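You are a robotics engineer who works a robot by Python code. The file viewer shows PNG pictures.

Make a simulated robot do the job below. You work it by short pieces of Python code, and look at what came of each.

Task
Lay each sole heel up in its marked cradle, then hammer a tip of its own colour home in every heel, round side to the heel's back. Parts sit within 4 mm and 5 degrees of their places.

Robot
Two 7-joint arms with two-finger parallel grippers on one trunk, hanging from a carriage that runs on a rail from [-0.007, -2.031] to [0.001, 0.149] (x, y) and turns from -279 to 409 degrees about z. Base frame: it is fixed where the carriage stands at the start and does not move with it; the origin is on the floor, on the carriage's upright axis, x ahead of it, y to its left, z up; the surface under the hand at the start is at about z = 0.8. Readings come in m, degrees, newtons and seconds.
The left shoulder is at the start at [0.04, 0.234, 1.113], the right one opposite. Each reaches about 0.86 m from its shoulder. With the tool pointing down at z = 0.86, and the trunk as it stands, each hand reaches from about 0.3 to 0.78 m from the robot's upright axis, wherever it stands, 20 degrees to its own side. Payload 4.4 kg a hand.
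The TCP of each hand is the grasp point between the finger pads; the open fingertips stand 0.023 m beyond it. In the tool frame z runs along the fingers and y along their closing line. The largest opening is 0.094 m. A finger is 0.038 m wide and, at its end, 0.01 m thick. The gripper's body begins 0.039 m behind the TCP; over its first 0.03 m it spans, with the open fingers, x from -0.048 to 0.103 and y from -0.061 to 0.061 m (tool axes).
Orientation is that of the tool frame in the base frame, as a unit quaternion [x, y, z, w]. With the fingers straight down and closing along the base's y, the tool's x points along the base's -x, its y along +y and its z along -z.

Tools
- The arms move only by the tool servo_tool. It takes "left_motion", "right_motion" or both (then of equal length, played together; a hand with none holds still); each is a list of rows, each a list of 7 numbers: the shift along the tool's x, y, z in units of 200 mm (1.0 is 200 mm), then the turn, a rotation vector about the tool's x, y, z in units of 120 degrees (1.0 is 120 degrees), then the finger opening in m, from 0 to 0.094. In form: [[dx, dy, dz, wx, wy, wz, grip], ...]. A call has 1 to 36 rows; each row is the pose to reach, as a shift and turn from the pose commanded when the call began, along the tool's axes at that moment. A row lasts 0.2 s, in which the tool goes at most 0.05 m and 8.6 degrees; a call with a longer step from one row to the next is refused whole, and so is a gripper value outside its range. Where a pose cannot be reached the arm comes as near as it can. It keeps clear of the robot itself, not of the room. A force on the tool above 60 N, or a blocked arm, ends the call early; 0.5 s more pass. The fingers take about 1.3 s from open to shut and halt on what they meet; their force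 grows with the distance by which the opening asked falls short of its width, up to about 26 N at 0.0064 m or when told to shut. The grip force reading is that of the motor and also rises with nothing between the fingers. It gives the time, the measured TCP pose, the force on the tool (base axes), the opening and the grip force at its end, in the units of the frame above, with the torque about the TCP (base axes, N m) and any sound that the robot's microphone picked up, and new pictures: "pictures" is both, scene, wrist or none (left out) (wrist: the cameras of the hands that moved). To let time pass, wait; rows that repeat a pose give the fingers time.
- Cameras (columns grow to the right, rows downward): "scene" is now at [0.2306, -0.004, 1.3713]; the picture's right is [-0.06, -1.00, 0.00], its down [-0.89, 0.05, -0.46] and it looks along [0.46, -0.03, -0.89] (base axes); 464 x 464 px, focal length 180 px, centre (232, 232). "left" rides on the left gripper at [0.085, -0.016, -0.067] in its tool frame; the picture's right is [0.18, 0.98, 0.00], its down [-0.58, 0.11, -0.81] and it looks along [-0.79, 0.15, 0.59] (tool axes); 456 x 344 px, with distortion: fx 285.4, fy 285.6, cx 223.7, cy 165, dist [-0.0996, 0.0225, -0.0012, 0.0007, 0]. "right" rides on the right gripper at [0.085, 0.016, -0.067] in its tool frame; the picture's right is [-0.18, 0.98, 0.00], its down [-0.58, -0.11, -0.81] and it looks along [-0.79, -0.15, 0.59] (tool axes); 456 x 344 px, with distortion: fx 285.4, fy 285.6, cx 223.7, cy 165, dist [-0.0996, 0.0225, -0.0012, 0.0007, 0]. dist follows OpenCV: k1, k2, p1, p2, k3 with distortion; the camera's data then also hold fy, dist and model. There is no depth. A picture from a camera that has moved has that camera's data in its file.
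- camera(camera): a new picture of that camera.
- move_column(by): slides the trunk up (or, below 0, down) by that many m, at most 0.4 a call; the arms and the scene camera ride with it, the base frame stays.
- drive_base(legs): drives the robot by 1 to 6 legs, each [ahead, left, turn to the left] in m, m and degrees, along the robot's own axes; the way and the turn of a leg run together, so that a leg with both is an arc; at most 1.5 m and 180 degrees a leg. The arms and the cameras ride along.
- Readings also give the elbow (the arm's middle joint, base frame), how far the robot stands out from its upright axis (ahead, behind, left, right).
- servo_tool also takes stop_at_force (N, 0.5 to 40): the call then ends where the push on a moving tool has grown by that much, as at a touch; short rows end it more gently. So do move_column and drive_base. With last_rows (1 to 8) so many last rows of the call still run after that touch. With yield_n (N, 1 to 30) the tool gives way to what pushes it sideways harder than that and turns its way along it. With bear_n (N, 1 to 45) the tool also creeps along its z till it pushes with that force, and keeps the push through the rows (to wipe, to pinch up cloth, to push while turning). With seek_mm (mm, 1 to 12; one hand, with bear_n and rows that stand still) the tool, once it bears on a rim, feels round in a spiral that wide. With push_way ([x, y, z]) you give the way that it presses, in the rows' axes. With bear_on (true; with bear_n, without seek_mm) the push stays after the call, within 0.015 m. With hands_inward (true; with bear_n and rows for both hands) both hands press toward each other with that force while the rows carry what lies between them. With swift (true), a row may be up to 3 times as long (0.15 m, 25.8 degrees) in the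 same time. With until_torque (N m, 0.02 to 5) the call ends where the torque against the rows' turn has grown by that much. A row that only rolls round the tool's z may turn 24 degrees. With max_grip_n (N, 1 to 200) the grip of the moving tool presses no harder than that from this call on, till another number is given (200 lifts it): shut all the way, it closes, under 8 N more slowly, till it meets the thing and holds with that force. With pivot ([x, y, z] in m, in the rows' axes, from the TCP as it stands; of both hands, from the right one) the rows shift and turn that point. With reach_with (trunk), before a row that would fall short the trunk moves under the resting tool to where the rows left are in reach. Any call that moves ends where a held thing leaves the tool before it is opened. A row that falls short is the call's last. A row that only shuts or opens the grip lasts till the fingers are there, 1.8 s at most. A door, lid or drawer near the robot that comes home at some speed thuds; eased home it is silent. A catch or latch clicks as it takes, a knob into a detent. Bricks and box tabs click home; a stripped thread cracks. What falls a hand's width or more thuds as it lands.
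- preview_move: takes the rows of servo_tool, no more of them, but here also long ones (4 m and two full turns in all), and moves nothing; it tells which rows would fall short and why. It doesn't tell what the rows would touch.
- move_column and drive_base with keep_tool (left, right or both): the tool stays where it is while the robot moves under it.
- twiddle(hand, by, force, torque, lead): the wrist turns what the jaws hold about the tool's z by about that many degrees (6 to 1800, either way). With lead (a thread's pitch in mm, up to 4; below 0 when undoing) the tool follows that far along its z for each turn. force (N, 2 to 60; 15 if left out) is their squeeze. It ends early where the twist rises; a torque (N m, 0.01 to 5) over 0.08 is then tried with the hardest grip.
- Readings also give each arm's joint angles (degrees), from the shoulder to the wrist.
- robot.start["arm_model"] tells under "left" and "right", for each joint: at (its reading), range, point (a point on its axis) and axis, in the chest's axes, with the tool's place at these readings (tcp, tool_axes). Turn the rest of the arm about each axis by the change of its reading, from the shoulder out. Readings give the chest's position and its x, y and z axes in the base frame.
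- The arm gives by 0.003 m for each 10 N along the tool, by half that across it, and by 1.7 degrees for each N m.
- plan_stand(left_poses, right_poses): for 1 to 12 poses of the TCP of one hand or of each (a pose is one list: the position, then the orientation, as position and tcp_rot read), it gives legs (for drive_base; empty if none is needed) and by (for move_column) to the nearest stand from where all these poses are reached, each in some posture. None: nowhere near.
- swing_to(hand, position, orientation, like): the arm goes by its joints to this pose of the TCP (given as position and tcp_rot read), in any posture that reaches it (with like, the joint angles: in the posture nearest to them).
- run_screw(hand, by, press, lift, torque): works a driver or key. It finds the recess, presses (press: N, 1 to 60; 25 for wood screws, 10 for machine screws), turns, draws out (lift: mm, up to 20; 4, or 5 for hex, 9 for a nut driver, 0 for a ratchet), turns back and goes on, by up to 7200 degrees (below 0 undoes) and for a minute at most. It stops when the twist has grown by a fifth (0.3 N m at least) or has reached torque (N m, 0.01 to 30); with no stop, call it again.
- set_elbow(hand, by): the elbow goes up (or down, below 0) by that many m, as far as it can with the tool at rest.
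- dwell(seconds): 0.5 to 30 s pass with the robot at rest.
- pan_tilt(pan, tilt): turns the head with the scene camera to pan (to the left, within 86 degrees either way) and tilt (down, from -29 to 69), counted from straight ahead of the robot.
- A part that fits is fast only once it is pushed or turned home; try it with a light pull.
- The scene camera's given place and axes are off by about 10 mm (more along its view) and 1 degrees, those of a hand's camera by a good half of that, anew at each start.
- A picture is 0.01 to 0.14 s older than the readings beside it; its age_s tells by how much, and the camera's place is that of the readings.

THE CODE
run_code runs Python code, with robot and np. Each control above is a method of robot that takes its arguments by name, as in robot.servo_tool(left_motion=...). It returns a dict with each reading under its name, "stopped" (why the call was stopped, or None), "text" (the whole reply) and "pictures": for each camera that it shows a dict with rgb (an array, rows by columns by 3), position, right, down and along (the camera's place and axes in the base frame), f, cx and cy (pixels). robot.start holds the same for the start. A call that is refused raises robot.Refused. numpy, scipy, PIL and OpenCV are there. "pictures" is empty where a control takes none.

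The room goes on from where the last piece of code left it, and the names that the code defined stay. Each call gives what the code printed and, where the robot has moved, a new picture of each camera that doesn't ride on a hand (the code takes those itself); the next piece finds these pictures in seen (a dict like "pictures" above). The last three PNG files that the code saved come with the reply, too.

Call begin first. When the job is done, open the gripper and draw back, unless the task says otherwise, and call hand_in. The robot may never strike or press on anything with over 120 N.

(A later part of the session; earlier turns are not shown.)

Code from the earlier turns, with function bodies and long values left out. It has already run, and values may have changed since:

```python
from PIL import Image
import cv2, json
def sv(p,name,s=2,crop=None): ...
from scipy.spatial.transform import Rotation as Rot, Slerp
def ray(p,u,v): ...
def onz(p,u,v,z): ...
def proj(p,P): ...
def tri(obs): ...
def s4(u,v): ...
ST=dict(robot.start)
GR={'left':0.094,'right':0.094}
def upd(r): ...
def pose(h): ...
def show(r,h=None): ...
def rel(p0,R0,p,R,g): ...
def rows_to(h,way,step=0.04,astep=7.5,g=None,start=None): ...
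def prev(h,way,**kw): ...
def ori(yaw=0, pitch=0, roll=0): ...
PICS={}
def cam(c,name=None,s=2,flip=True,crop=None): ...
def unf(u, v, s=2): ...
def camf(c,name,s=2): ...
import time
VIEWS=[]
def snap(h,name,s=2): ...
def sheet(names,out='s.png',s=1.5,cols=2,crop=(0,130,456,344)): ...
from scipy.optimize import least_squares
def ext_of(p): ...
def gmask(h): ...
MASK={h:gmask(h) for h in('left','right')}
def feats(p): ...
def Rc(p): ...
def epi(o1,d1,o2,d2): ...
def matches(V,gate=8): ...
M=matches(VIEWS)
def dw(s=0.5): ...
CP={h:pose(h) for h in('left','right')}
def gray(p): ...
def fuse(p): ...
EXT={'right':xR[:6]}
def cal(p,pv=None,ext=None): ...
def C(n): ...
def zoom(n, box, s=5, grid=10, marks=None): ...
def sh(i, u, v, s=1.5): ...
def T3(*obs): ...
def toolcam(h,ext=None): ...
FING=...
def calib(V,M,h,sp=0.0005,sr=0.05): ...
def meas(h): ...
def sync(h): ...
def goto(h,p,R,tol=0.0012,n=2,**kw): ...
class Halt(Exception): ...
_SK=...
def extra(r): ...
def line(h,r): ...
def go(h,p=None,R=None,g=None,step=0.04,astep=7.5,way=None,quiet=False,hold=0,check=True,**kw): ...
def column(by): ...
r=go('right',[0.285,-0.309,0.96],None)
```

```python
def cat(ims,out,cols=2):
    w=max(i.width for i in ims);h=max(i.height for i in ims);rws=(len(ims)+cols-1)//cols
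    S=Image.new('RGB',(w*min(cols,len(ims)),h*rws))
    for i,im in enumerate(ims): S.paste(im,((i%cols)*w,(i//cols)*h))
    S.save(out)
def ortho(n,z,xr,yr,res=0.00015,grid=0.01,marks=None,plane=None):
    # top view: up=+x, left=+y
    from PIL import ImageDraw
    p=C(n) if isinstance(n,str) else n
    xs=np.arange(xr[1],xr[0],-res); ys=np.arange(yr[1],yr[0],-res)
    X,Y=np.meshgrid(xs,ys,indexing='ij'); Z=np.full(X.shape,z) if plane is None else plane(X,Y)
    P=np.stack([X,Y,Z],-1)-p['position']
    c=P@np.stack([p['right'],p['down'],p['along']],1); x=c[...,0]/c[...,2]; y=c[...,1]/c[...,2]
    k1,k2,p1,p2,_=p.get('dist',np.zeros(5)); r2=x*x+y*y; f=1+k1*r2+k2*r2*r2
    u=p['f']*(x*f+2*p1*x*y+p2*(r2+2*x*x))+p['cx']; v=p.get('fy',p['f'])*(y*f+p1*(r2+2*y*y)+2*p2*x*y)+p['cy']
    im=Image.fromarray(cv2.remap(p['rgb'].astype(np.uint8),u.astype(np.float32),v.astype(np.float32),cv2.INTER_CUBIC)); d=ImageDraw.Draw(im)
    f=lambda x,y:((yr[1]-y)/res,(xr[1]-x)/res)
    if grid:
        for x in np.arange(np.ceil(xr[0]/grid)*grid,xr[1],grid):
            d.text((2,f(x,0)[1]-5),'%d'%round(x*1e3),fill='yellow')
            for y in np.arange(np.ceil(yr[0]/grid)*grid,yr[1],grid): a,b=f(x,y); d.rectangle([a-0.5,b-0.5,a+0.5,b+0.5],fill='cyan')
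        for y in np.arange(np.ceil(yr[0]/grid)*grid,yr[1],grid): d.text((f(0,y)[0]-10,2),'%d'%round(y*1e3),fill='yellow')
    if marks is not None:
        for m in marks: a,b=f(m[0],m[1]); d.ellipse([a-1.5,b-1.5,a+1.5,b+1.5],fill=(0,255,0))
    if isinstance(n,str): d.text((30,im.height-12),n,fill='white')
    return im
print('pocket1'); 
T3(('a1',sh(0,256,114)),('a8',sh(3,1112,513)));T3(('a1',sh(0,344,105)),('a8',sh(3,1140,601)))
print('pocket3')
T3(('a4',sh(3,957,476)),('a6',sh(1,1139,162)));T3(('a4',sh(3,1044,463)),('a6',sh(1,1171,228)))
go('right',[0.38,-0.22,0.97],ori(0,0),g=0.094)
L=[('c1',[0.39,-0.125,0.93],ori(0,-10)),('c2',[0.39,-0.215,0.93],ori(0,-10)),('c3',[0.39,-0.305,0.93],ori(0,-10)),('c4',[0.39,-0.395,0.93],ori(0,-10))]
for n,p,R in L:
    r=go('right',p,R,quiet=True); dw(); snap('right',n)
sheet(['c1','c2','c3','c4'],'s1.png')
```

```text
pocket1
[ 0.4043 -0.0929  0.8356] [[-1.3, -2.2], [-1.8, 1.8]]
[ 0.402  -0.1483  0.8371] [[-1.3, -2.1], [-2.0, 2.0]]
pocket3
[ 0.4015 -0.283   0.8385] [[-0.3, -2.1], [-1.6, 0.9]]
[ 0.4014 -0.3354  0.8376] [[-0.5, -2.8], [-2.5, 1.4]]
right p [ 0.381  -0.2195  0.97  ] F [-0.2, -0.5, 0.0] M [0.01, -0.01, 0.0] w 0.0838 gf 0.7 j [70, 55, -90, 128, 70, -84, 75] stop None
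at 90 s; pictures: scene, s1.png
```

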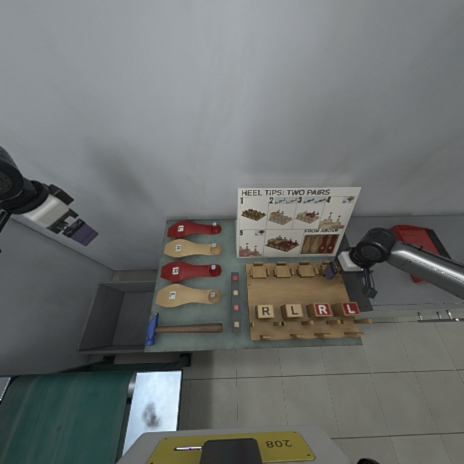

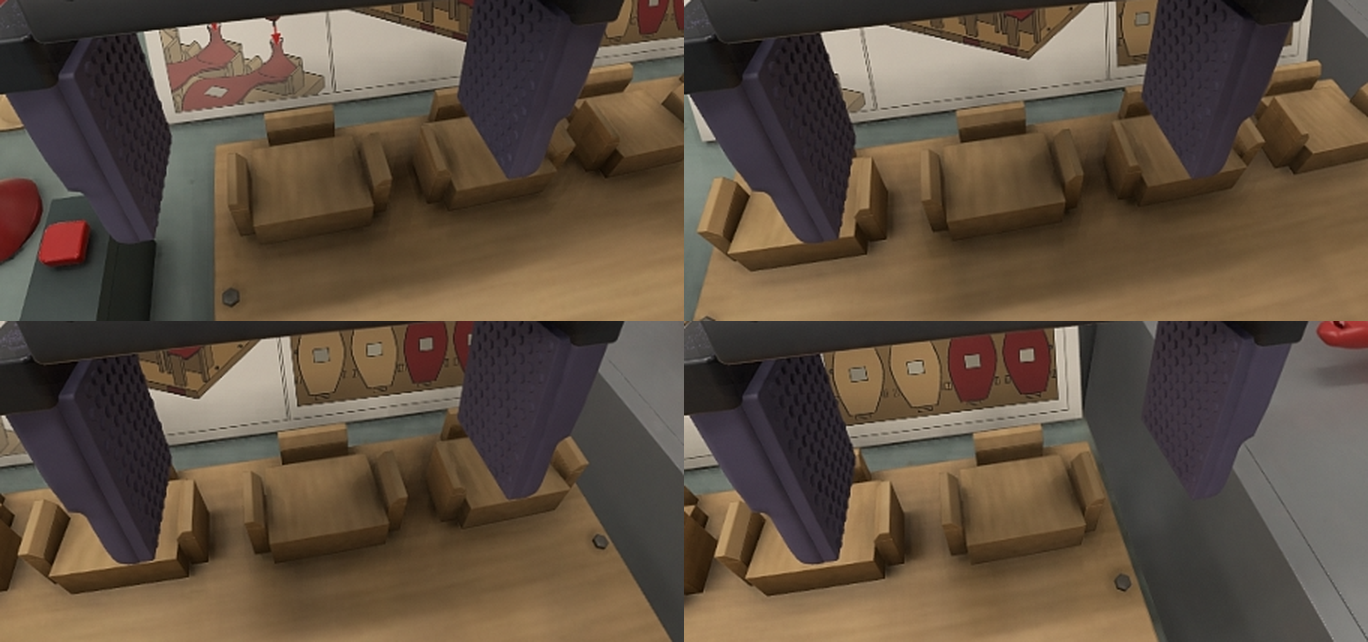

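```python
L=[('d1',[0.41,-0.38,0.93],ori(90,0)),('d2',[0.41,-0.28,0.93],ori(90,0)),('d3',[0.41,-0.16,0.93],ori(90,0)),
   ('d4',[0.25,-0.13,0.97],ori(90,-10)),('d5',[0.24,-0.22,0.97],ori(90,-15)),('d6',[0.24,-0.32,0.97],ori(90,-15)),('d7',[0.24,-0.42,0.97],ori(90,-15))]
go('right',[0.39,-0.38,0.96],ori(45,0),quiet=True)
for n,p,R in L:
    if n=='d4': go('right',[0.38,-0.14,0.98],None,quiet=True)
    r=go('right',p,R); dw(); snap('right',n)
sheet(['d1','d2','d3','d4'],'s1.png');sheet(['d5','d6','d7'],'s2.png')
```

```text
right p [ 0.4085 -0.3791  0.9305] F [-0.3, -0.2, -0.2] M [-0.01, 0.0, 0.0] w 0.094 gf 0.0 j [69, 72, -94, 115, 74, -71, -44] stop None 
right p [ 0.4093 -0.2803  0.9333] F [0.2, 0.1, 0.5] M [0.04, 0.01, 0.05] w 0.094 gf 0.1 j [68, 61, -93, 120, 70, -76, -28] stop None 
right p [ 0.4099 -0.1629  0.9329] F [0.7, -0.1, 0.3] M [0.0, 0.02, -0.02] w 0.094 gf 0.1 j [69, 44, -93, 119, 68, -82, -12] stop None 
right p [ 0.2548 -0.1317  0.9739] F [-0.8, 0.1, -0.8] M [0.0, -0.05, 0.0] w 0.094 gf 0.1 j [68, 34, -98, 144, 66, -102, 21] stop None ['right hand out of reach, approached as far as the arm can: row 4 (row 4: joint 4 at its end (1 is at the shoulder); short by 0.006 m and 0.0 degrees)']
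Traceback (most recent call last):
  File "code17", line 7, in <module>
    r=go('right',p,R); dw(); snap('right',n)
  File "code14", line 22, in go
    if bad or (r['stopped'] and not('stop_at_force' in kw or 'bear_n' in kw)): raise Halt(r['text'])
                                                                               ^^^^^^^^^^^^^^^^^^^^^
Halt: time: 98.7
left_position: [0.4515, 0.3619, 1.1687]
left_tcp_rot: [0.256, 0.967, -0.002, -0.003]
left_ft_force: [0.2, 0.5, -0.5]
left_moment: [-0.04, -0.03, 0.03]
left_grip_width: 0.0938
left_grip_force: 0.2
left_joint angles: [81.8, 67.1, -67.9, 113.8, 93.5, -104.7, 16.9]
left_elbow: [0.2157, 0.5676, 1.2513]
right_position: [0.2548, -0.1317, 0.9739]
right_tcp_rot: [-0.703, 0.707, -0.06, -0.058]
right_ft_force: [-0.8, 0.1, -0.8]
right_moment: [0.0, -0.05, 0.0]
right_grip_width: 0.094
right_grip_force: 0.1
right_joint angles: [68.0, 34.3, -98.5, 143.9, 65.6, -101.6, 21.0]
right_elbow: [0.3444, -0.4179, 1.1311]
right hand out of reach, approached as far as the arm can: row 4 (row 4: joint 4 at its end (1 is at the shoulder); short by 0.006 m and 0.0 degrees)
right joints allow a turn about the tool's z of: [150.0, -210.0]
trunk travel left (down, up): [-0.397, 0.373]
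robot x, y, heading: [-0.0039, 0.0063, 0.0]
stands out: [0.507, 0.094, 0.645, 0.489]
chest position: [0.0005, 0.0003, 1.2594]
chest axes: [[1.0, 0.0, 0.0002], [0.0, 1.0, 0.0], [-0.0002, 0.0, 1.0]]
head pan, tilt: [-3.3, 62.5]
at 99 s; pictures: scene
```

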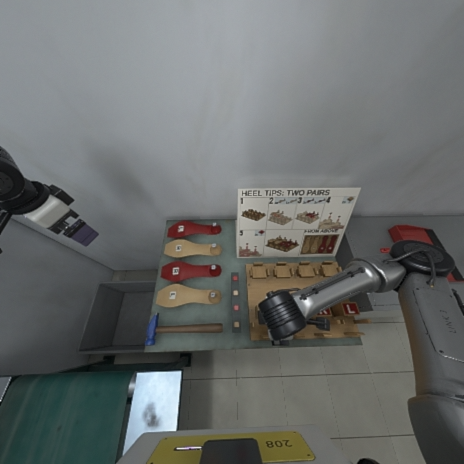

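```python
dw(); snap('right','d4')
go('right',way=[([0.30,-0.13,0.98],ori(60,-15)),([0.27,-0.13,0.98],ori(0,-30))])
L=[('d5',[0.235,-0.13,0.97],ori(0,-35)),('d6',[0.235,-0.22,0.97],ori(0,-35)),('d7',[0.235,-0.31,0.97],ori(0,-35)),('d8',[0.235,-0.40,0.97],ori(0,-35))]
for n,p,R in L:
    r=go('right',p,R); dw(); snap('right',n)
sheet(['d1','d2','d3','d4'],'s1.png');sheet(['d5','d6','d7','d8'],'s2.png')
```

```text
right p [ 0.2719 -0.1291  0.9777] F [0.3, 0.3, -0.7] M [-0.03, -0.02, 0.0] w 0.094 gf 0.1 j [64, 40, -88, 129, 96, -91, 89] stop None 
right p [ 0.2354 -0.1295  0.9704] F [-0.1, 0.3, -0.3] M [0.02, 0.02, 0.02] w 0.094 gf 0.0 j [61, 41, -90, 132, 97, -90, 91] stop None 
right p [ 0.2351 -0.2217  0.9691] F [-0.3, 0.3, 1.2] M [0.0, 0.01, 0.02] w 0.094 gf 0.1 j [61, 58, -89, 135, 96, -92, 77] stop None 
right p [ 0.2372 -0.3099  0.9683] F [-0.3, -0.7, -0.2] M [-0.01, 0.03, 0.01] w 0.094 gf 0.0 j [62, 72, -90, 133, 96, -93, 61] stop None 
right p [ 0.2362 -0.4024  0.964 ] F [1.1, 0.9, -0.3] M [0.01, -0.01, -0.02] w 0.094 gf 0.1 j [60, 84, -90, 127, 94, -94, 43] stop None
at 108 s; pictures: scene, s1.png, s2.png
```

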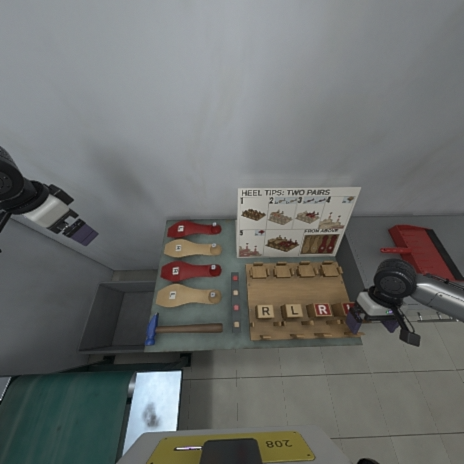

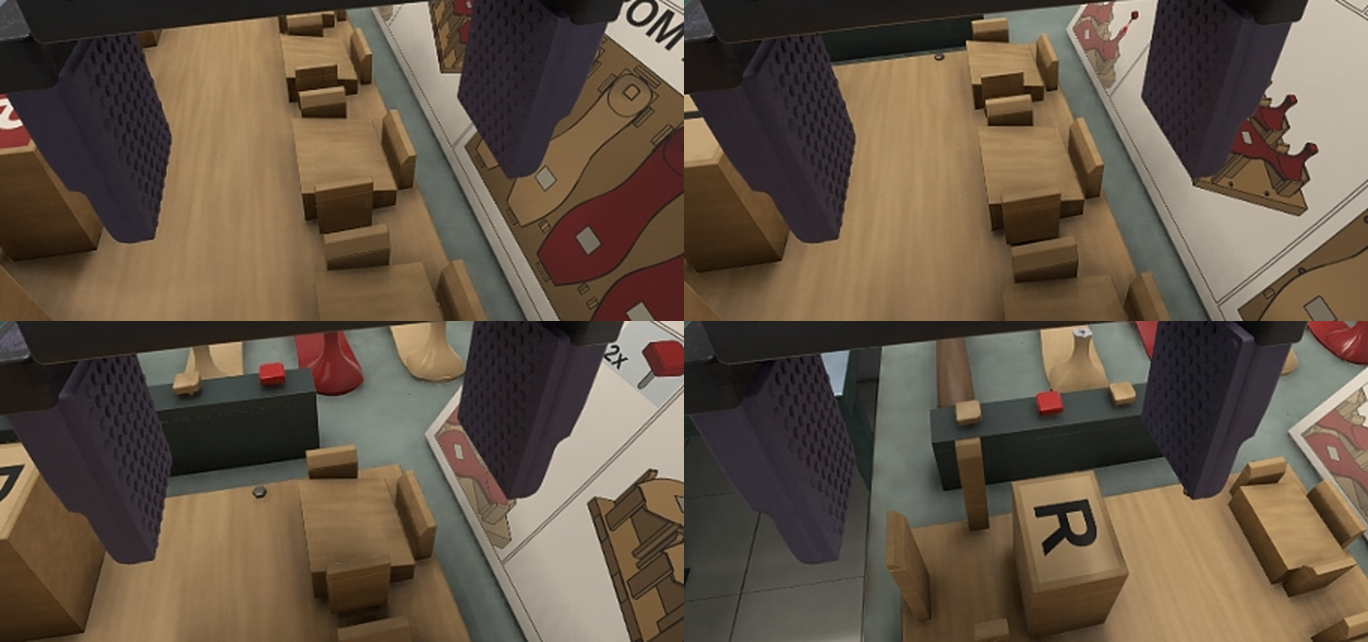

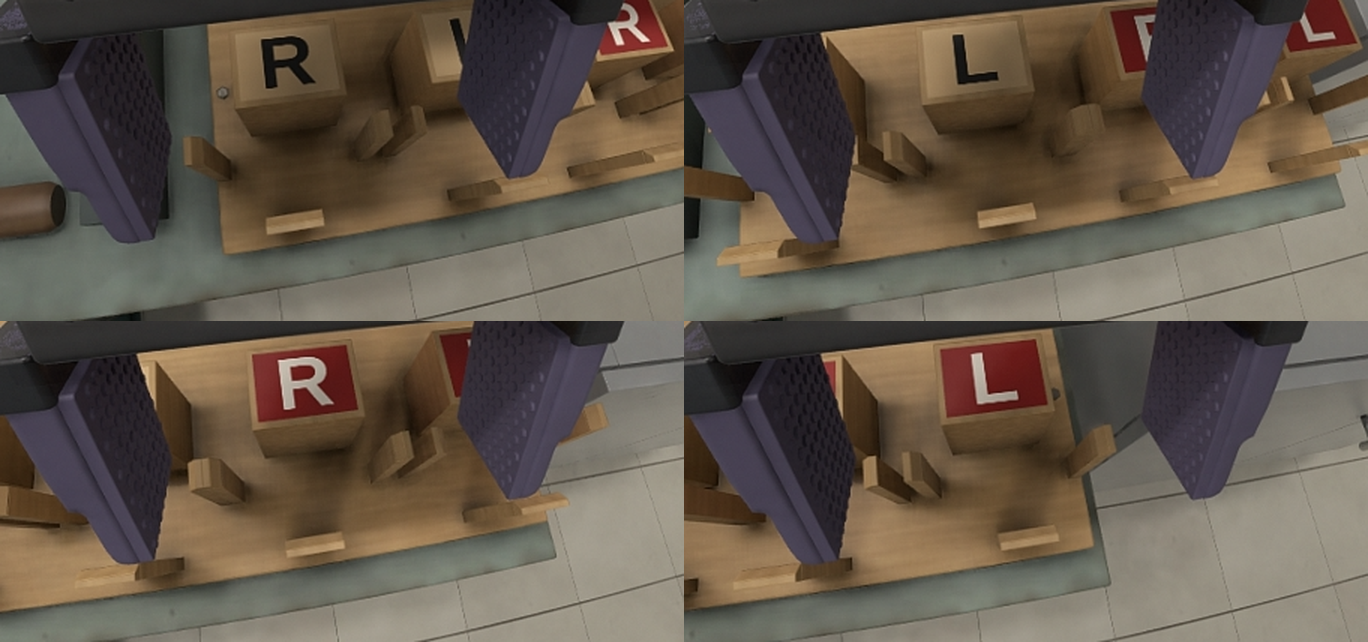

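```python
for p in VIEWS: fuse(p)
t0=time.time(); M=matches(VIEWS); print(len(M),time.time()-t0)
calib(VIEWS,M,'right'); print(time.time()-t0)
print('pocket1 floor'); T3(('c1',sh(0,256,229)),('d3',sh(2,299,480)));T3(('c1',sh(0,374,212)),('d3',sh(2,313,574)));T3(('c1',sh(0,357,134)),('d3',sh(2,415,563)))
print('pocket1 back top'); T3(('c1',sh(0,265,113)),('d3',sh(2,411,469)));T3(('c1',sh(0,333,106)),('d3',sh(2,436,526)))
print('toe post 1'); T3(('d5',sh(0,266,217)),('d6',sh(1,722,248)));T3(('d5',sh(0,324,208)),('d6',sh(1,782,240)));
cat([ortho('d5',0.9,(0.17,0.31),(-0.19,-0.06),0.0002),ortho('d6',0.9,(0.17,0.31),(-0.28,-0.15),0.0002)],'s1.png')
cat([ortho('d7',0.9,(0.17,0.31),(-0.37,-0.24),0.0002),ortho('d8',0.9,(0.17,0.31),(-0.465,-0.335),0.0002)],'s2.png')
cat([ortho(n,0.836,(0.385,0.47),(y-0.05,y+0.05),0.0002) for n,y in[('c1',-0.12),('d3',-0.12),('c2',-0.215),('d2',-0.215),('c3',-0.31),('d1',-0.31),('c4',-0.40),('a5',-0.40)]],'s3.png',4)
```

```text
141 13.560218811035156
ext [ 0.6759 -4.4518 -4.1208  0.0505 -0.2926  0.6373] sd [0.2124 0.1559 0.2906 0.0415 0.0438 0.0362]
finger res [-0.1  0.1  1.5 -1.5 -2.6  0.1  1.5 -2.  -1.9  1.7  1.1  1.   2.8  1.7 -2.3  0. ]
pv sd [0.459  0.4342 0.4667 0.0356 0.117  0.0429]
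92.96684002876282
pocket1 floor
[ 0.4018 -0.0948  0.8367] [[0.8, 1.4], [0.9, -1.0]]
[ 0.4015 -0.1479  0.8344] [[1.1, 1.4], [1.4, -1.3]]
[ 0.4471 -0.1502  0.8319] [[0.5, 0.8], [0.7, -0.8]]
pocket1 back top
[ 0.4597 -0.1042  0.8432] [[-0.1, -0.1], [-0.1, 0.1]]
[ 0.4599 -0.1397  0.8418] [[0.2, 0.4], [0.3, -0.4]]
toe post 1
[ 0.2101 -0.1039  0.8872] [[-0.0, -0.3], [-0.0, 0.3]]
[ 0.21   -0.1286  0.8881] [[-0.0, -0.2], [-0.0, 0.2]]
at 108 s; pictures: s1.png, s2.png
```

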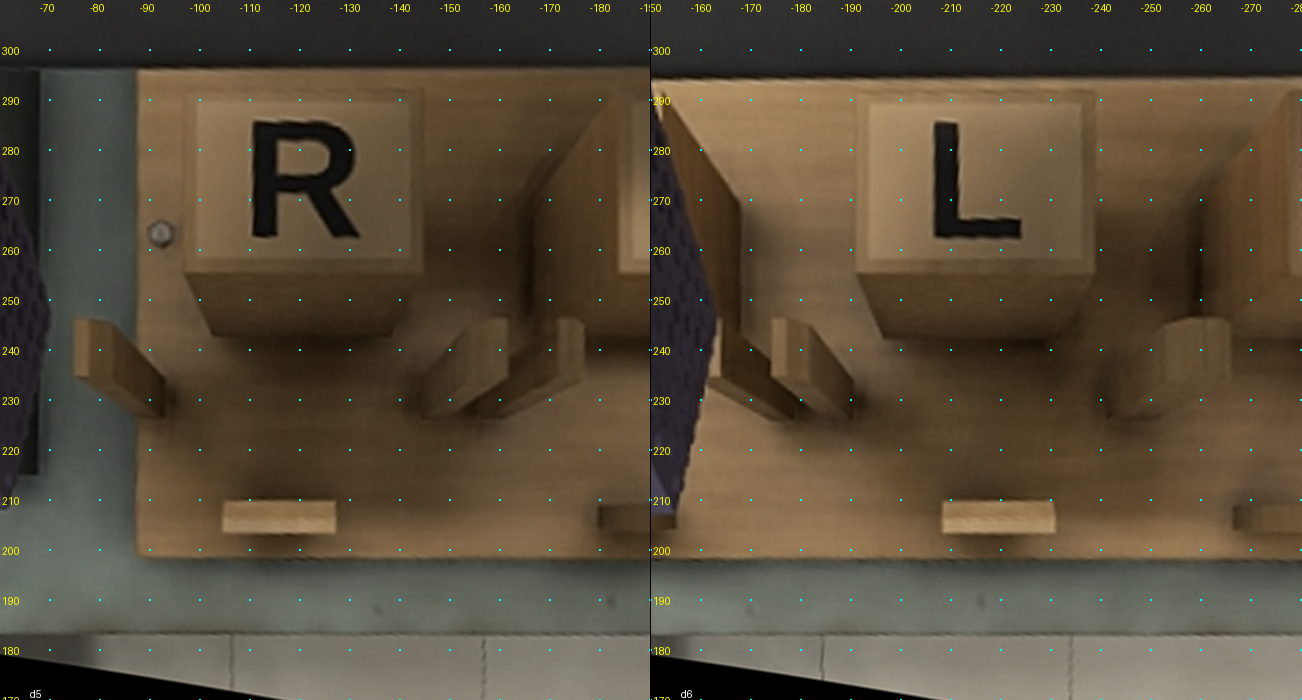

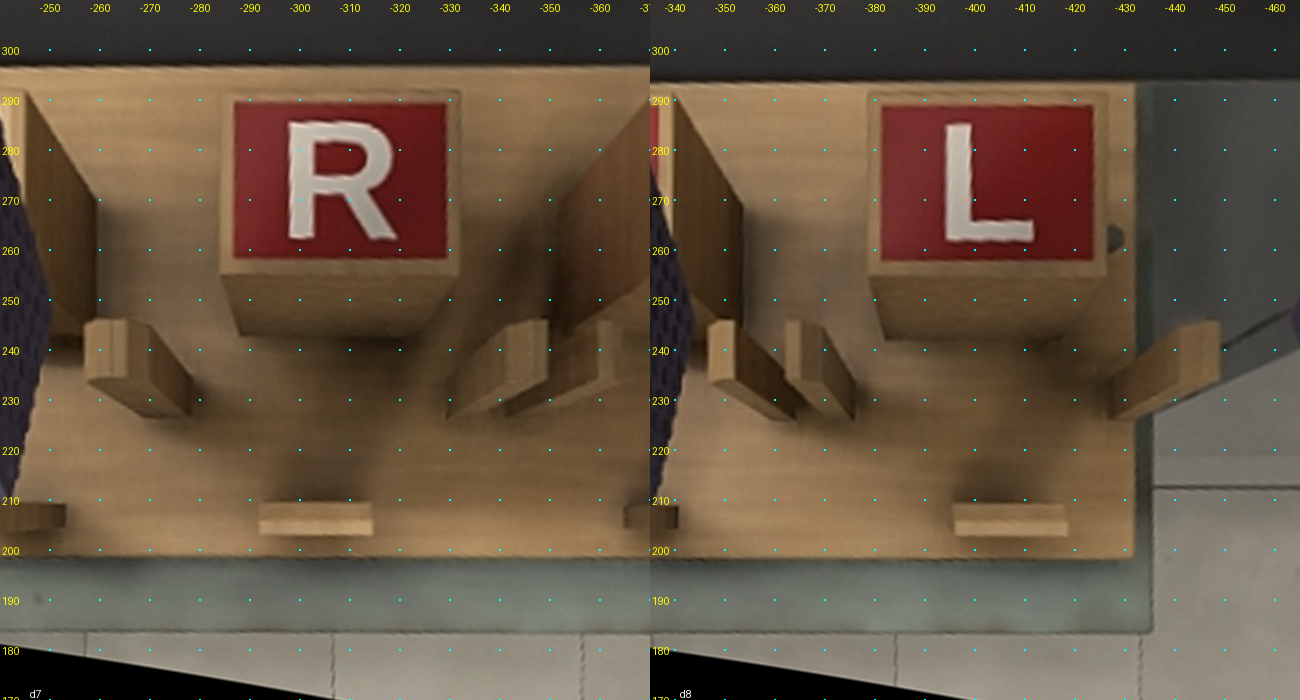

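```python
cat([ortho(n,0.835,(0.385,0.47),(y-0.05,y+0.05),0.0003) for n,y in[('c1',-0.12),('d3',-0.12),('c2',-0.215),('d2',-0.215),('c3',-0.31),('d1',-0.31),('c4',-0.40),('a5',-0.40)]],'s1.png',4)
go('right',way=[([0.32,-0.30,1.0],ori(0,-10)),([0.36,-0.05,1.0],ori(0,0))],quiet=True)
L=[('e1',[0.40,0.08,0.93],ori(0,5)),('e2',[0.50,0.08,0.94],ori(0,-5)),('e3',[0.50,0.17,0.97],ori(0,-15)),('e4',[0.36,0.19,0.96],ori(0,-15))]
for n,p,R in L:
    r=go('right',p,R); dw(); snap('right',n)
sheet(['e1','e2','e3','e4'],'s2.png')
```

```text
right p [0.3988 0.0839 0.9312] F [-0.1, -0.8, -0.3] M [-0.01, 0.01, 0.02] w 0.094 gf 0.0 j [66, 6, -92, 100, 61, -90, 94] stop None 
right p [0.4969 0.0846 0.9384] F [0.2, -0.2, 0.0] M [0.04, -0.02, 0.0] w 0.094 gf 0.1 j [68, 2, -86, 76, 73, -89, 73] stop None 
right p [0.497  0.1724 0.971 ] F [0.6, -0.2, -0.8] M [-0.04, -0.01, 0.03] w 0.094 gf 0.1 j [71, -14, -82, 52, 82, -95, 66] stop None 
right p [0.3607 0.1917 0.9613] F [-0.7, 0.8, 0.5] M [-0.01, 0.02, -0.02] w 0.094 gf 0.1 j [65, -11, -86, 80, 79, -94, 90] stop None
at 117 s; pictures: scene, s1.png, s2.png
```

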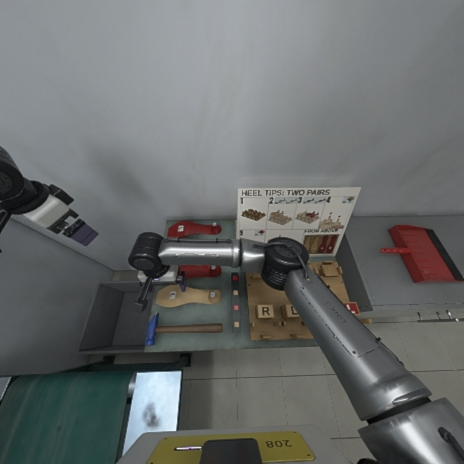

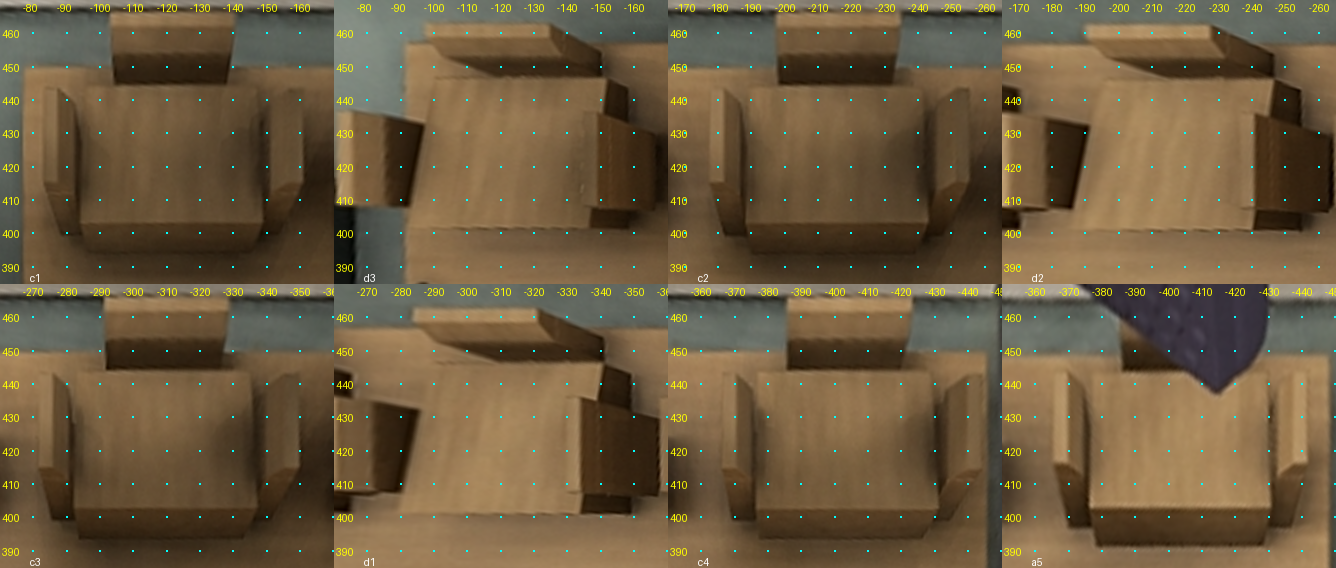

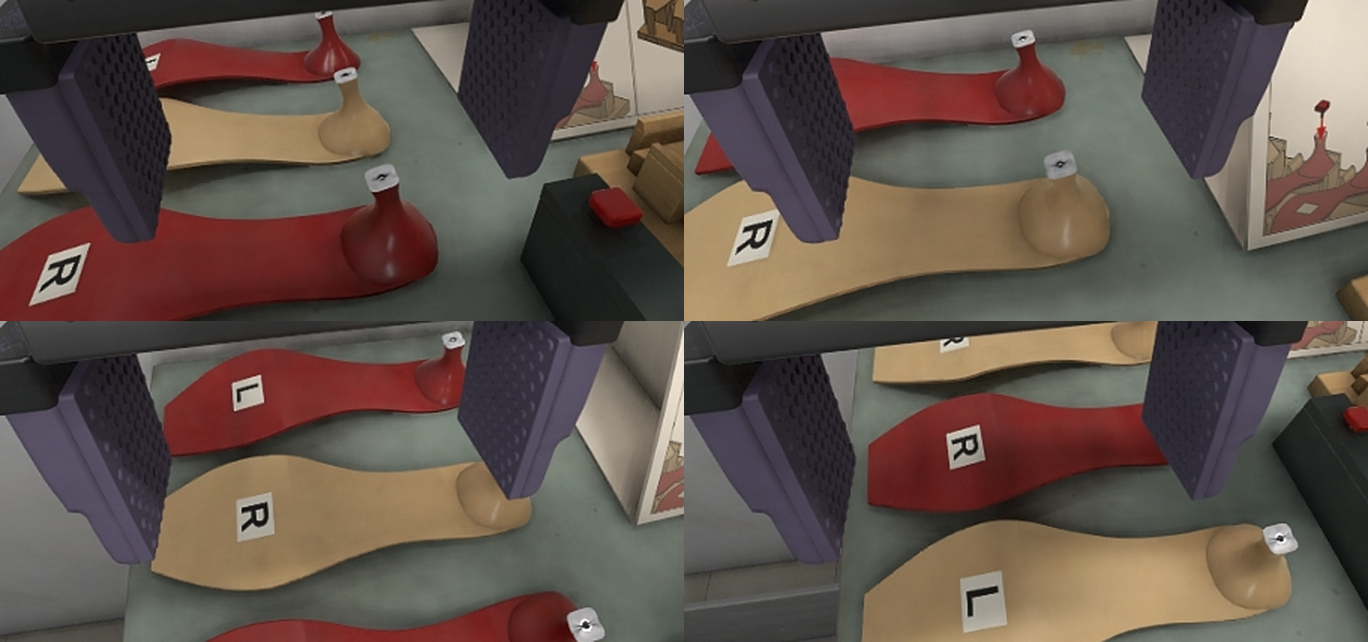

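```python
print('holes tanL,redR,tanR,redL')
H={}
H['tL']=T3(('b1',sh(0,324,76)),('b2',sh(1,1110,66)),('b3',sh(2,292,611)),('b6',sh(1,1144,185)),('b7',sh(2,257,525)),('e4',sh(3,1280,539)))
H['rR']=T3(('b3',sh(2,508,568)),('b6',sh(1,1083,86)),('b7',sh(2,258,412)),('e1',sh(0,381,177)),('e3',sh(2,585,625)))
H['tR']=T3(('b3',sh(2,664,531)),('b1',sh(0,611,41)),('b6',sh(1,1050,36)),('b7',sh(2,258,358)),('e1',sh(0,346,75)),('e2',sh(1,1059,164)))
H['rL']=T3(('e2',sh(1,1022,38)),('e3',sh(2,453,339)),('e1',sh(0,322,13)))
print('label tanL')
T3(('b3',sh(2,261,378)),('e4',sh(3,963,632)),('b6',sh(1,793,301)),('b5',sh(0,203,171)))
T3(('b3',sh(2,299,374)),('e4',sh(3,960,575)),('b6',sh(1,812,247)),('b5',sh(0,237,143)))
T3(('b3',sh(2,300,395)),('e4',sh(3,1001,571)),('b6',sh(1,850,242)),('b5',sh(0,258,158)))
T3(('b3',sh(2,261,398)),('e4',sh(3,1005,627)),('b6',sh(1,838,293)),('b5',sh(0,226,188)))
print('toe tanL');T3(('b3',sh(2,299,342)),('e4',sh(3,864,594)),('b4',sh(3,1101,390)))
print('toe redR');T3(('b3',sh(2,365,334)),('e4',sh(3,868,502)),('b5',sh(0,243,70)));T3(('b3',sh(2,411,330)),('e4',sh(3,869,446)),('b5',sh(0,279,41)))
print('toe tanR');T3(('e3',sh(2,152,570)),('e1',sh(0,18,190)),('e4',sh(3,873,380)))
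cat([zoom('b3',(150,0,350,210),3),zoom('b6',(90,0,456,200),2)],'s1.png')
```

```text
holes tanL,redR,tanR,redL
[0.342  0.0566 0.8495] [[0.0, 0.3], [-0.4, 0.6], [-0.4, -0.1], [-0.8, 0.0], [-0.4, -0.8], [0.5, -0.5]]
[0.4438 0.0559 0.8489] [[0.3, -0.8], [0.6, 1.0], [-0.2, 0.8], [-0.5, -2.2], [0.8, 0.5]]
[0.5374 0.0558 0.8485] [[-1.2, -0.3], [1.3, -0.8], [-0.2, 0.6], [-0.3, 0.6], [0.9, -1.0], [0.3, 0.4]]
[0.6332 0.0565 0.8523] [[0.3, -0.3], [-0.2, 0.2], [-0.1, 0.0]]
label tanL
[0.3361 0.2184 0.8205] [[-0.0, -0.2], [0.3, -0.1], [0.2, 0.8], [0.1, -0.5]]
[0.3631 0.2161 0.8224] [[-0.1, -0.4], [-1.0, 0.1], [0.3, -0.8], [0.4, 1.2]]
[0.3611 0.196  0.8246] [[0.3, 0.1], [0.3, 0.1], [-0.9, -0.2], [0.0, 0.4]]
[0.3349 0.198  0.823 ] [[0.2, -0.5], [0.4, 0.6], [0.2, 0.9], [0.4, -0.7]]
toe tanL
[0.3684 0.2718 0.7997] [[0.1, -0.2], [-0.2, 0.9], [0.5, 0.2]]
toe redR
[0.4237 0.2709 0.8019] [[0.7, -0.2], [0.4, 1.3], [-0.2, -0.4]]
[0.4659 0.2712 0.8009] [[-0.1, -0.1], [-0.4, 1.3], [1.0, -0.7]]
toe tanR
[0.5214 0.2696 0.8043] [[0.5, 0.0], [0.2, -0.6], [-0.5, 0.4]]
at 117 s; pictures: s1.png
```

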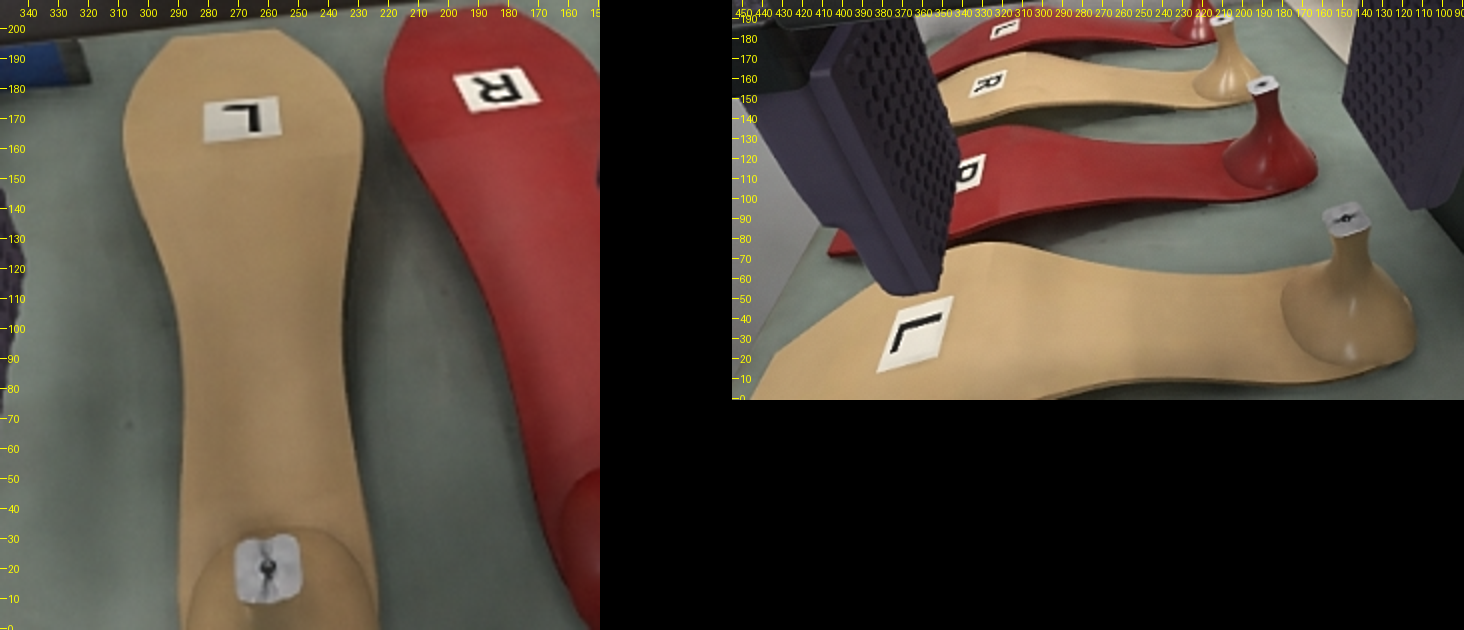

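```python
def colmask(p,kind):
    a=p['rgb'].astype(float); R,G,B=a[...,0],a[...,1],a[...,2]
    if kind=='t': m=(R>G*1.1)&(R<G*1.55)&(G>B*1.15)&(R>80)
    else: m=(R>G*1.9)&(R>50)
    m=cv2.morphologyEx(m.astype(np.uint8),cv2.MORPH_CLOSE,np.ones((3,3),np.uint8))
    return m
from scipy.ndimage import distance_transform_edt as edt, map_coordinates as mc
def profile(names,kind,xc,ys,zs=np.arange(0.796,0.835,0.0005)):
    D=[]
    for n in names:
        m=colmask(PICS[n],kind); D.append((C(n),np.where(m>0,edt(m)-.5,-edt(1-m)+.5),MASK[PICS[n]['hand']]))
    out=[]
    for y in ys:
        row=[y]
        for s in(-1,1):
            X,Z=np.meshgrid(xc+s*np.arange(0.008,0.05,0.0004),zs); P=np.c_[X.ravel(),np.full(X.size,y),Z.ravel()]
            cost=np.zeros(len(P));cnt=np.zeros(len(P))
            for p,d,mk in D:
                uv=proj(p,P); ok=mc(mk,uv.T[::-1],order=0,cval=0)>0
                if ok.mean()<0.5: continue
                cost+=np.where(ok,np.minimum(mc(d,uv.T[::-1],order=1)**2,9),4); cnt+=1
            k=cost.argmin(); row+=[P[k,0],P[k,2],cnt[k],cost[k]]
        out.append(row)
    return np.array(out)
pf=profile(['b1','b2','b3','b4','b5','b6','b7','e4'],'t',0.345,np.arange(0.07,0.26,0.01)); print(np.c_[pf,pf[:,5]-pf[:,1],(pf[:,5]+pf[:,1])/2])
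pf=profile(['b3','b5','b6','b7','e4','e1','b1'],'r',0.444,np.arange(0.07,0.26,0.01)); print(np.c_[pf,pf[:,5]-pf[:,1],(pf[:,5]+pf[:,1])/2])
```

```text
[[0.07   0.3162 0.8015 6.     4.7449 0.3698 0.801  6.     0.4566 0.0536 0.343 ]
 [0.08   0.3174 0.8015 5.     0.733  0.3686 0.803  8.     4.6304 0.0512 0.343 ]
 [0.09   0.3182 0.8035 5.     0.943  0.369  0.804  8.     9.5876 0.0508 0.3436]
 [0.1    0.3194 0.8065 6.     0.4306 0.3686 0.807  8.     2.1997 0.0492 0.344 ]
 [0.11   0.321  0.8085 7.     0.7468 0.369  0.8095 7.     1.8246 0.048  0.345 ]
 [0.12   0.3218 0.8105 7.     0.8979 0.3698 0.812  7.     2.2591 0.048  0.3458]
 [0.13   0.3222 0.812  7.     1.1172 0.3714 0.8135 7.     0.9467 0.0492 0.3468]
 [0.14   0.3218 0.8145 5.     0.1105 0.3734 0.816  6.     0.4559 0.0516 0.3476]
 [0.15   0.3198 0.8175 3.     0.023  0.3762 0.8185 6.     0.399  0.0564 0.348 ]
 [0.16   0.317  0.8195 3.     0.013  0.3786 0.8225 6.     4.0779 0.0616 0.3478]
 [0.17   0.3146 0.82   3.     0.0254 0.3822 0.8245 6.     4.1161 0.0676 0.3484]
 [0.18   0.3114 0.8225 3.     0.0083 0.3862 0.8245 6.     4.1374 0.0748 0.3488]
 [0.19   0.3094 0.822  3.     0.0516 0.3878 0.8255 6.     4.2797 0.0784 0.3486]
 [0.2    0.335  0.825  3.     0.0328 0.3618 0.824  5.     4.2375 0.0268 0.3484]
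 [0.21   0.307  0.8195 3.     0.0381 0.3618 0.822  4.     0.1574 0.0548 0.3344]
 [0.22   0.337  0.8175 3.     2.2147 0.3866 0.82   4.     4.0121 0.0496 0.3618]
 [0.23   0.3094 0.8165 2.     0.0083 0.385  0.816  4.     4.0099 0.0756 0.3472]
 [0.24   0.3118 0.814  2.     0.0051 0.381  0.813  5.     0.4145 0.0692 0.3464]
 [0.25   0.3154 0.8105 2.     0.0375 0.3778 0.809  5.     0.128  0.0624 0.3466]]
[[0.07   0.418  0.8005 6.     3.6721 0.474  0.798  4.     9.0093 0.056  0.446 ]
 [0.08   0.4184 0.801  6.     3.1973 0.4692 0.802  5.     0.8379 0.0508 0.4438]
 [0.09   0.4192 0.8025 7.     2.3954 0.4688 0.803  5.     0.9284 0.0496 0.444 ]
 [0.1    0.4196 0.804  7.     1.6638 0.4696 0.8035 4.     1.1168 0.05   0.4446]
 [0.11   0.4188 0.808  6.     2.655  0.4696 0.805  4.     0.4479 0.0508 0.4442]
 [0.12   0.4188 0.808  6.     1.0801 0.468  0.8075 4.     0.8114 0.0492 0.4434]
 [0.13   0.4168 0.8115 6.     0.9864 0.4684 0.81   4.     0.0811 0.0516 0.4426]
 [0.14   0.4144 0.8145 6.     0.6389 0.4668 0.815  4.     0.6032 0.0524 0.4406]
 [0.15   0.4124 0.8155 5.     4.2385 0.4696 0.8165 4.     0.2749 0.0572 0.441 ]
 [0.16   0.4096 0.8175 5.     4.1005 0.472  0.819  4.     1.0734 0.0624 0.4408]
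 [0.17   0.406  0.82   4.     0.21   0.4752 0.821  3.     0.132  0.0692 0.4406]
 [0.18   0.4036 0.821  4.     0.312  0.4764 0.8245 3.     0.0871 0.0728 0.44  ]
 [0.19   0.4004 0.8215 5.     0.1126 0.476  0.8275 3.     0.0578 0.0756 0.4382]
 [0.2    0.3992 0.8195 5.     0.2475 0.454  0.8245 4.     0.4042 0.0548 0.4266]
 [0.21   0.4268 0.8215 4.     0.4052 0.4528 0.824  4.     0.2482 0.026  0.4398]
 [0.22   0.4016 0.8165 3.     0.3813 0.4752 0.8245 4.     0.0995 0.0736 0.4384]
 [0.23   0.4048 0.8135 3.     0.0513 0.4776 0.818  4.     0.2611 0.0728 0.4412]
 [0.24   0.408  0.812  3.     0.0775 0.474  0.816  4.     0.4804 0.066  0.441 ]
 [0.25   0.4124 0.807  3.     0.0357 0.4708 0.812  4.     0.0752 0.0584 0.4416]]
at 117 s; pictures: none, as the robot has not moved
```

```python
AM=robot.start['arm_model']
def fk(h,q,chest=None,allp=False):
    m=AM[h]; R=np.eye(3); t=np.zeros(3); pts=[]
    for i in range(7):
        a=np.array(m['axis'][i]); a=a/np.linalg.norm(a); p=np.array(m['point'][i])
        pts.append(R@p+t)
        Ri=Rot.from_rotvec(a*np.radians(q[i]-m['at'][i])).as_matrix()
        t=t+R@(p-Ri@p); R=R@Ri
    P=R@np.array(m['tcp'])+t; Rt=R@np.array(m['tool_axes']).T
    cp,cy=chest if chest is not None else (np.array(ST['chest position']),0)
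    Rz=Rot.from_euler('z',cy,degrees=True).as_matrix()
    if allp: return np.array(pts+[P])@Rz.T+cp
    return Rz@P+cp,Rot.from_matrix(Rz@Rt)
for h in('left','right'): print(fk(h,ST[h+'_joint angles'])[0],ST[h+'_position'],fk(h,ST[h+'_joint angles'])[1].as_quat(),ST[h+'_tcp_rot'])
def ik(h,p,R,q0=None,chest=None,w=0.0003):
    q0=np.array(ST[h+'_joint angles'] if q0 is None else q0,float); rg=np.array(AM[h]['range'])
    def res(q):
        P,Rt=fk(h,q,chest); return np.r_[(P-p)*10,(Rt*R.inv()).as_rotvec(),(q-q0)*w*0.1]
    s=least_squares(res,np.clip(q0,rg[:,0]+1,rg[:,1]-1),bounds=(rg[:,0],rg[:,1]),max_nfev=60)
    return s.x,np.linalg.norm(s.fun[:3])*100,np.degrees(np.linalg.norm(s.fun[3:6]))
q0=[66,20,-92,100,61,-90,0]
for x in(0.343,0.444,0.538,0.633):
    for z in(0.825,0.98): q,e1,e2=ik('right',[x,0.115,z],ori(90,0),q0); print('pick',x,z,q.round(),round(e1,1),round(e2,1))
for y in(-0.121,-0.215,-0.308,-0.402):
    for z in(0.865,0.96): q,e1,e2=ik('right',[0.36,y,z],ori(180,12),[66,50,-92,120,61,-80,-110]); print('place',y,z,q.round(),round(e1,1),round(e2,1))
```

```text
[0.4508 0.3592 1.169 ] [0.4514, 0.3619, 1.1686] [ 0.2573  0.9663 -0.0035 -0.0027] [0.256, 0.967, -0.002, -0.003]
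[0.36   0.1904 0.961 ] [0.3604, 0.1915, 0.9611] [-0.0014  0.9912  0.0015 -0.132 ] [-0.001, 0.991, 0.001, -0.132]
pick 0.343 0.825 [ 55.   1. -98.  91.  54. -84.   5.] 0.0 0.0
pick 0.343 0.98 [ 67.   1. -89. 105.  68. -97.  13.] 0.0 0.0
pick 0.444 0.825 [ 59.  -2. -94.  73.  60. -79. -11.] 0.0 0.0
pick 0.444 0.98 [ 70.   1. -86.  88.  70. -93.  -4.] 0.0 0.0
pick 0.538 0.825 [ 61. -10. -90.  47.  65. -75. -30.] 0.0 0.0
pick 0.538 0.98 [ 73.  -4. -84.  67.  71. -90. -20.] 0.0 0.0
pick 0.633 0.825 [ 64. -23. -89.  11.  73. -59. -53.] 12.6 9.9
pick 0.633 0.98 [ 77. -19. -81.  23.  73. -84. -47.] 0.0 0.0
place -0.121 0.865 [  59.   36.  -93.  113.   70.  -83. -101.] 0.0 0.0
place -0.121 0.96 [ 68.  38. -90. 122.  80. -89. -96.] 0.0 0.0
place -0.215 0.865 [  60.   50.  -94.  116.   71.  -79. -111.] 0.0 0.0
place -0.215 0.96 [  68.   53.  -90.  125.   81.  -87. -108.] 0.0 0.0
place -0.308 0.865 [  60.   62.  -95.  115.   73.  -75. -124.] 0.0 0.0
place -0.308 0.96 [  68.   66.  -90.  124.   82.  -85. -122.] 0.0 0.0
place -0.402 0.865 [  60.   71.  -95.  110.   77.  -72. -139.] 0.0 0.0
place -0.402 0.96 [  68.   77.  -89.  118.   84.  -83. -138.] 0.0 0.0
at 117 s; pictures: none, as the robot has not moved
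```

```python
go('right',way=[([0.42,0.12,0.98],ori(30,-10)),([0.50,0.12,0.97],ori(90,-10))]); dw(); snap('right','g1')
go('right',[0.538,0.10,0.93],ori(90,-10)); dw(); snap('right','g2')
sy=np.array([0.02,0.05,0.075,0.09,0.11,0.13,0.15,0.17,0.188,0.207,0.23,0.25,0.272]); sz=np.array([0.807,0.803,0.802,0.8045,0.809,0.8135,0.8185,0.823,0.8255,0.8226,0.8165,0.81,0.801])
HM=lambda X,Y:np.interp(Y,sy,sz)
cat([ortho(n,0,(0.485,0.595),(0.01,0.28),0.00025,plane=HM) for n in('g2','e3')],'s1.png',1)
sheet(['g1','g2'],'s2.png')
```

```text
right p [0.499  0.1215 0.9672] F [-0.3, -0.2, 0.5] M [-0.02, 0.01, 0.02] w 0.094 gf 0.0 j [77, -7, -94, 69, 77, -92, -13] stop None 
right p [0.5386 0.1037 0.9284] F [0.1, 0.3, -0.5] M [0.01, -0.03, 0.02] w 0.094 gf 0.1 j [74, -8, -96, 59, 75, -88, -22] stop None
at 122 s; pictures: scene, s1.png, s2.png
```

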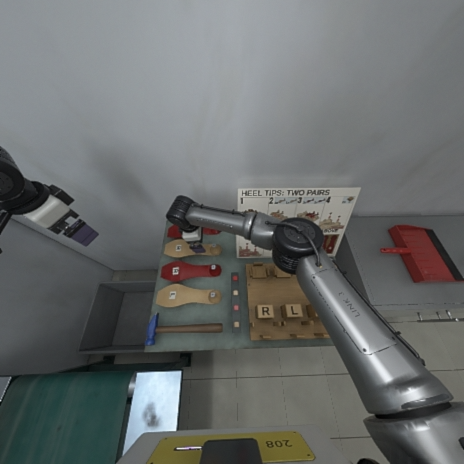

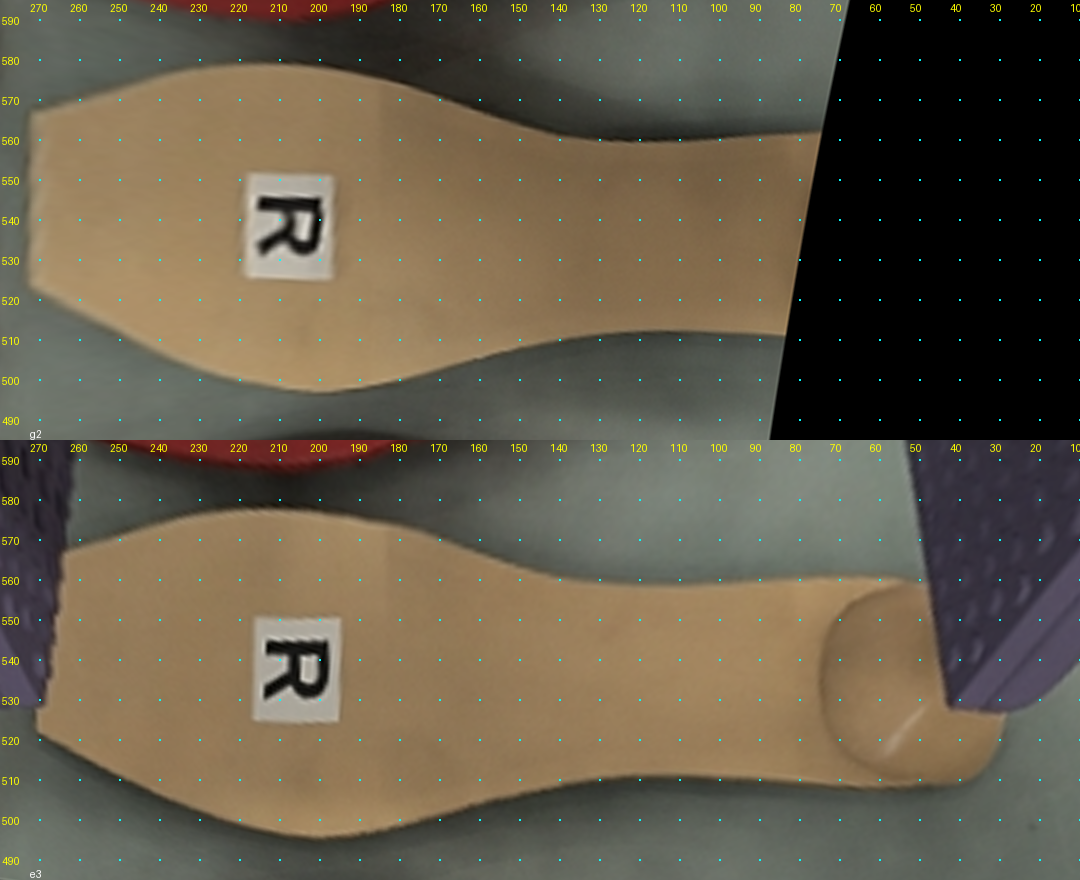

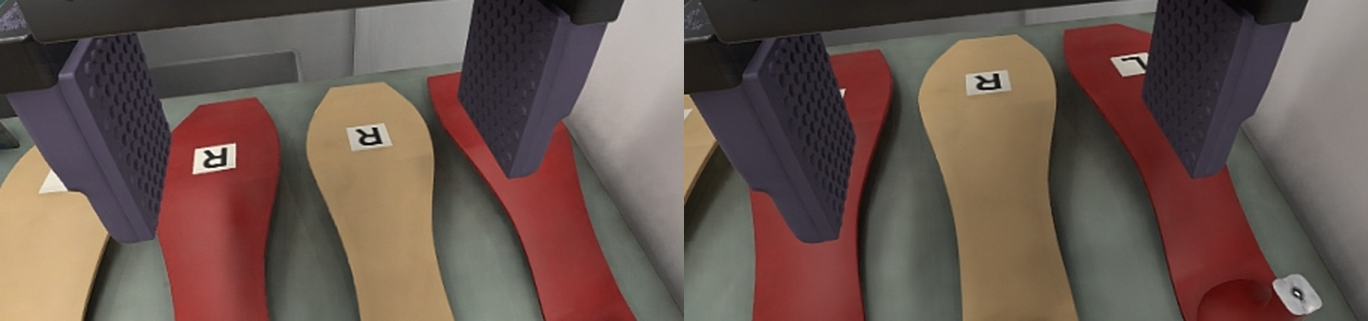

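```python
def down_touch(h,dz,f=3,step=0.0015,vec=(0,0,-1)):
    p,R=CP[h]; r=go(h,p+np.array(vec)*dz,None,step=step,stop_at_force=f,quiet=True,check=False)
    return r
_go=go
def extra(r): return [l[:230] for l in r['text'].split('\n') if not l.startswith(_SK) and not l.startswith('stopped in row')]
def line(h,r): print(h,'p',np.array(r[h+'_position']),'F',r[h+'_ft_force'],'M',r[h+'_moment'],'w',r[h+'_grip_width'],'gf',r[h+'_grip_force'],'j',np.round(r[h+'_joint angles']).astype(int).tolist(),'stop',(r['stopped'] or '')[:90],extra(r) or '')
goto('right',[0.5355,0.114,0.86],ori(91,0),g=0.068)
goto('right',[0.5355,0.114,0.838],ori(91,0),step=0.01); dw(); snap('right','g3'); print(CP['right'][0])
sheet(['g3'],'s1.png',2.5)
```

```text
[0.5355 0.114  0.838 ]
at 128 s; pictures: scene, s1.png
```

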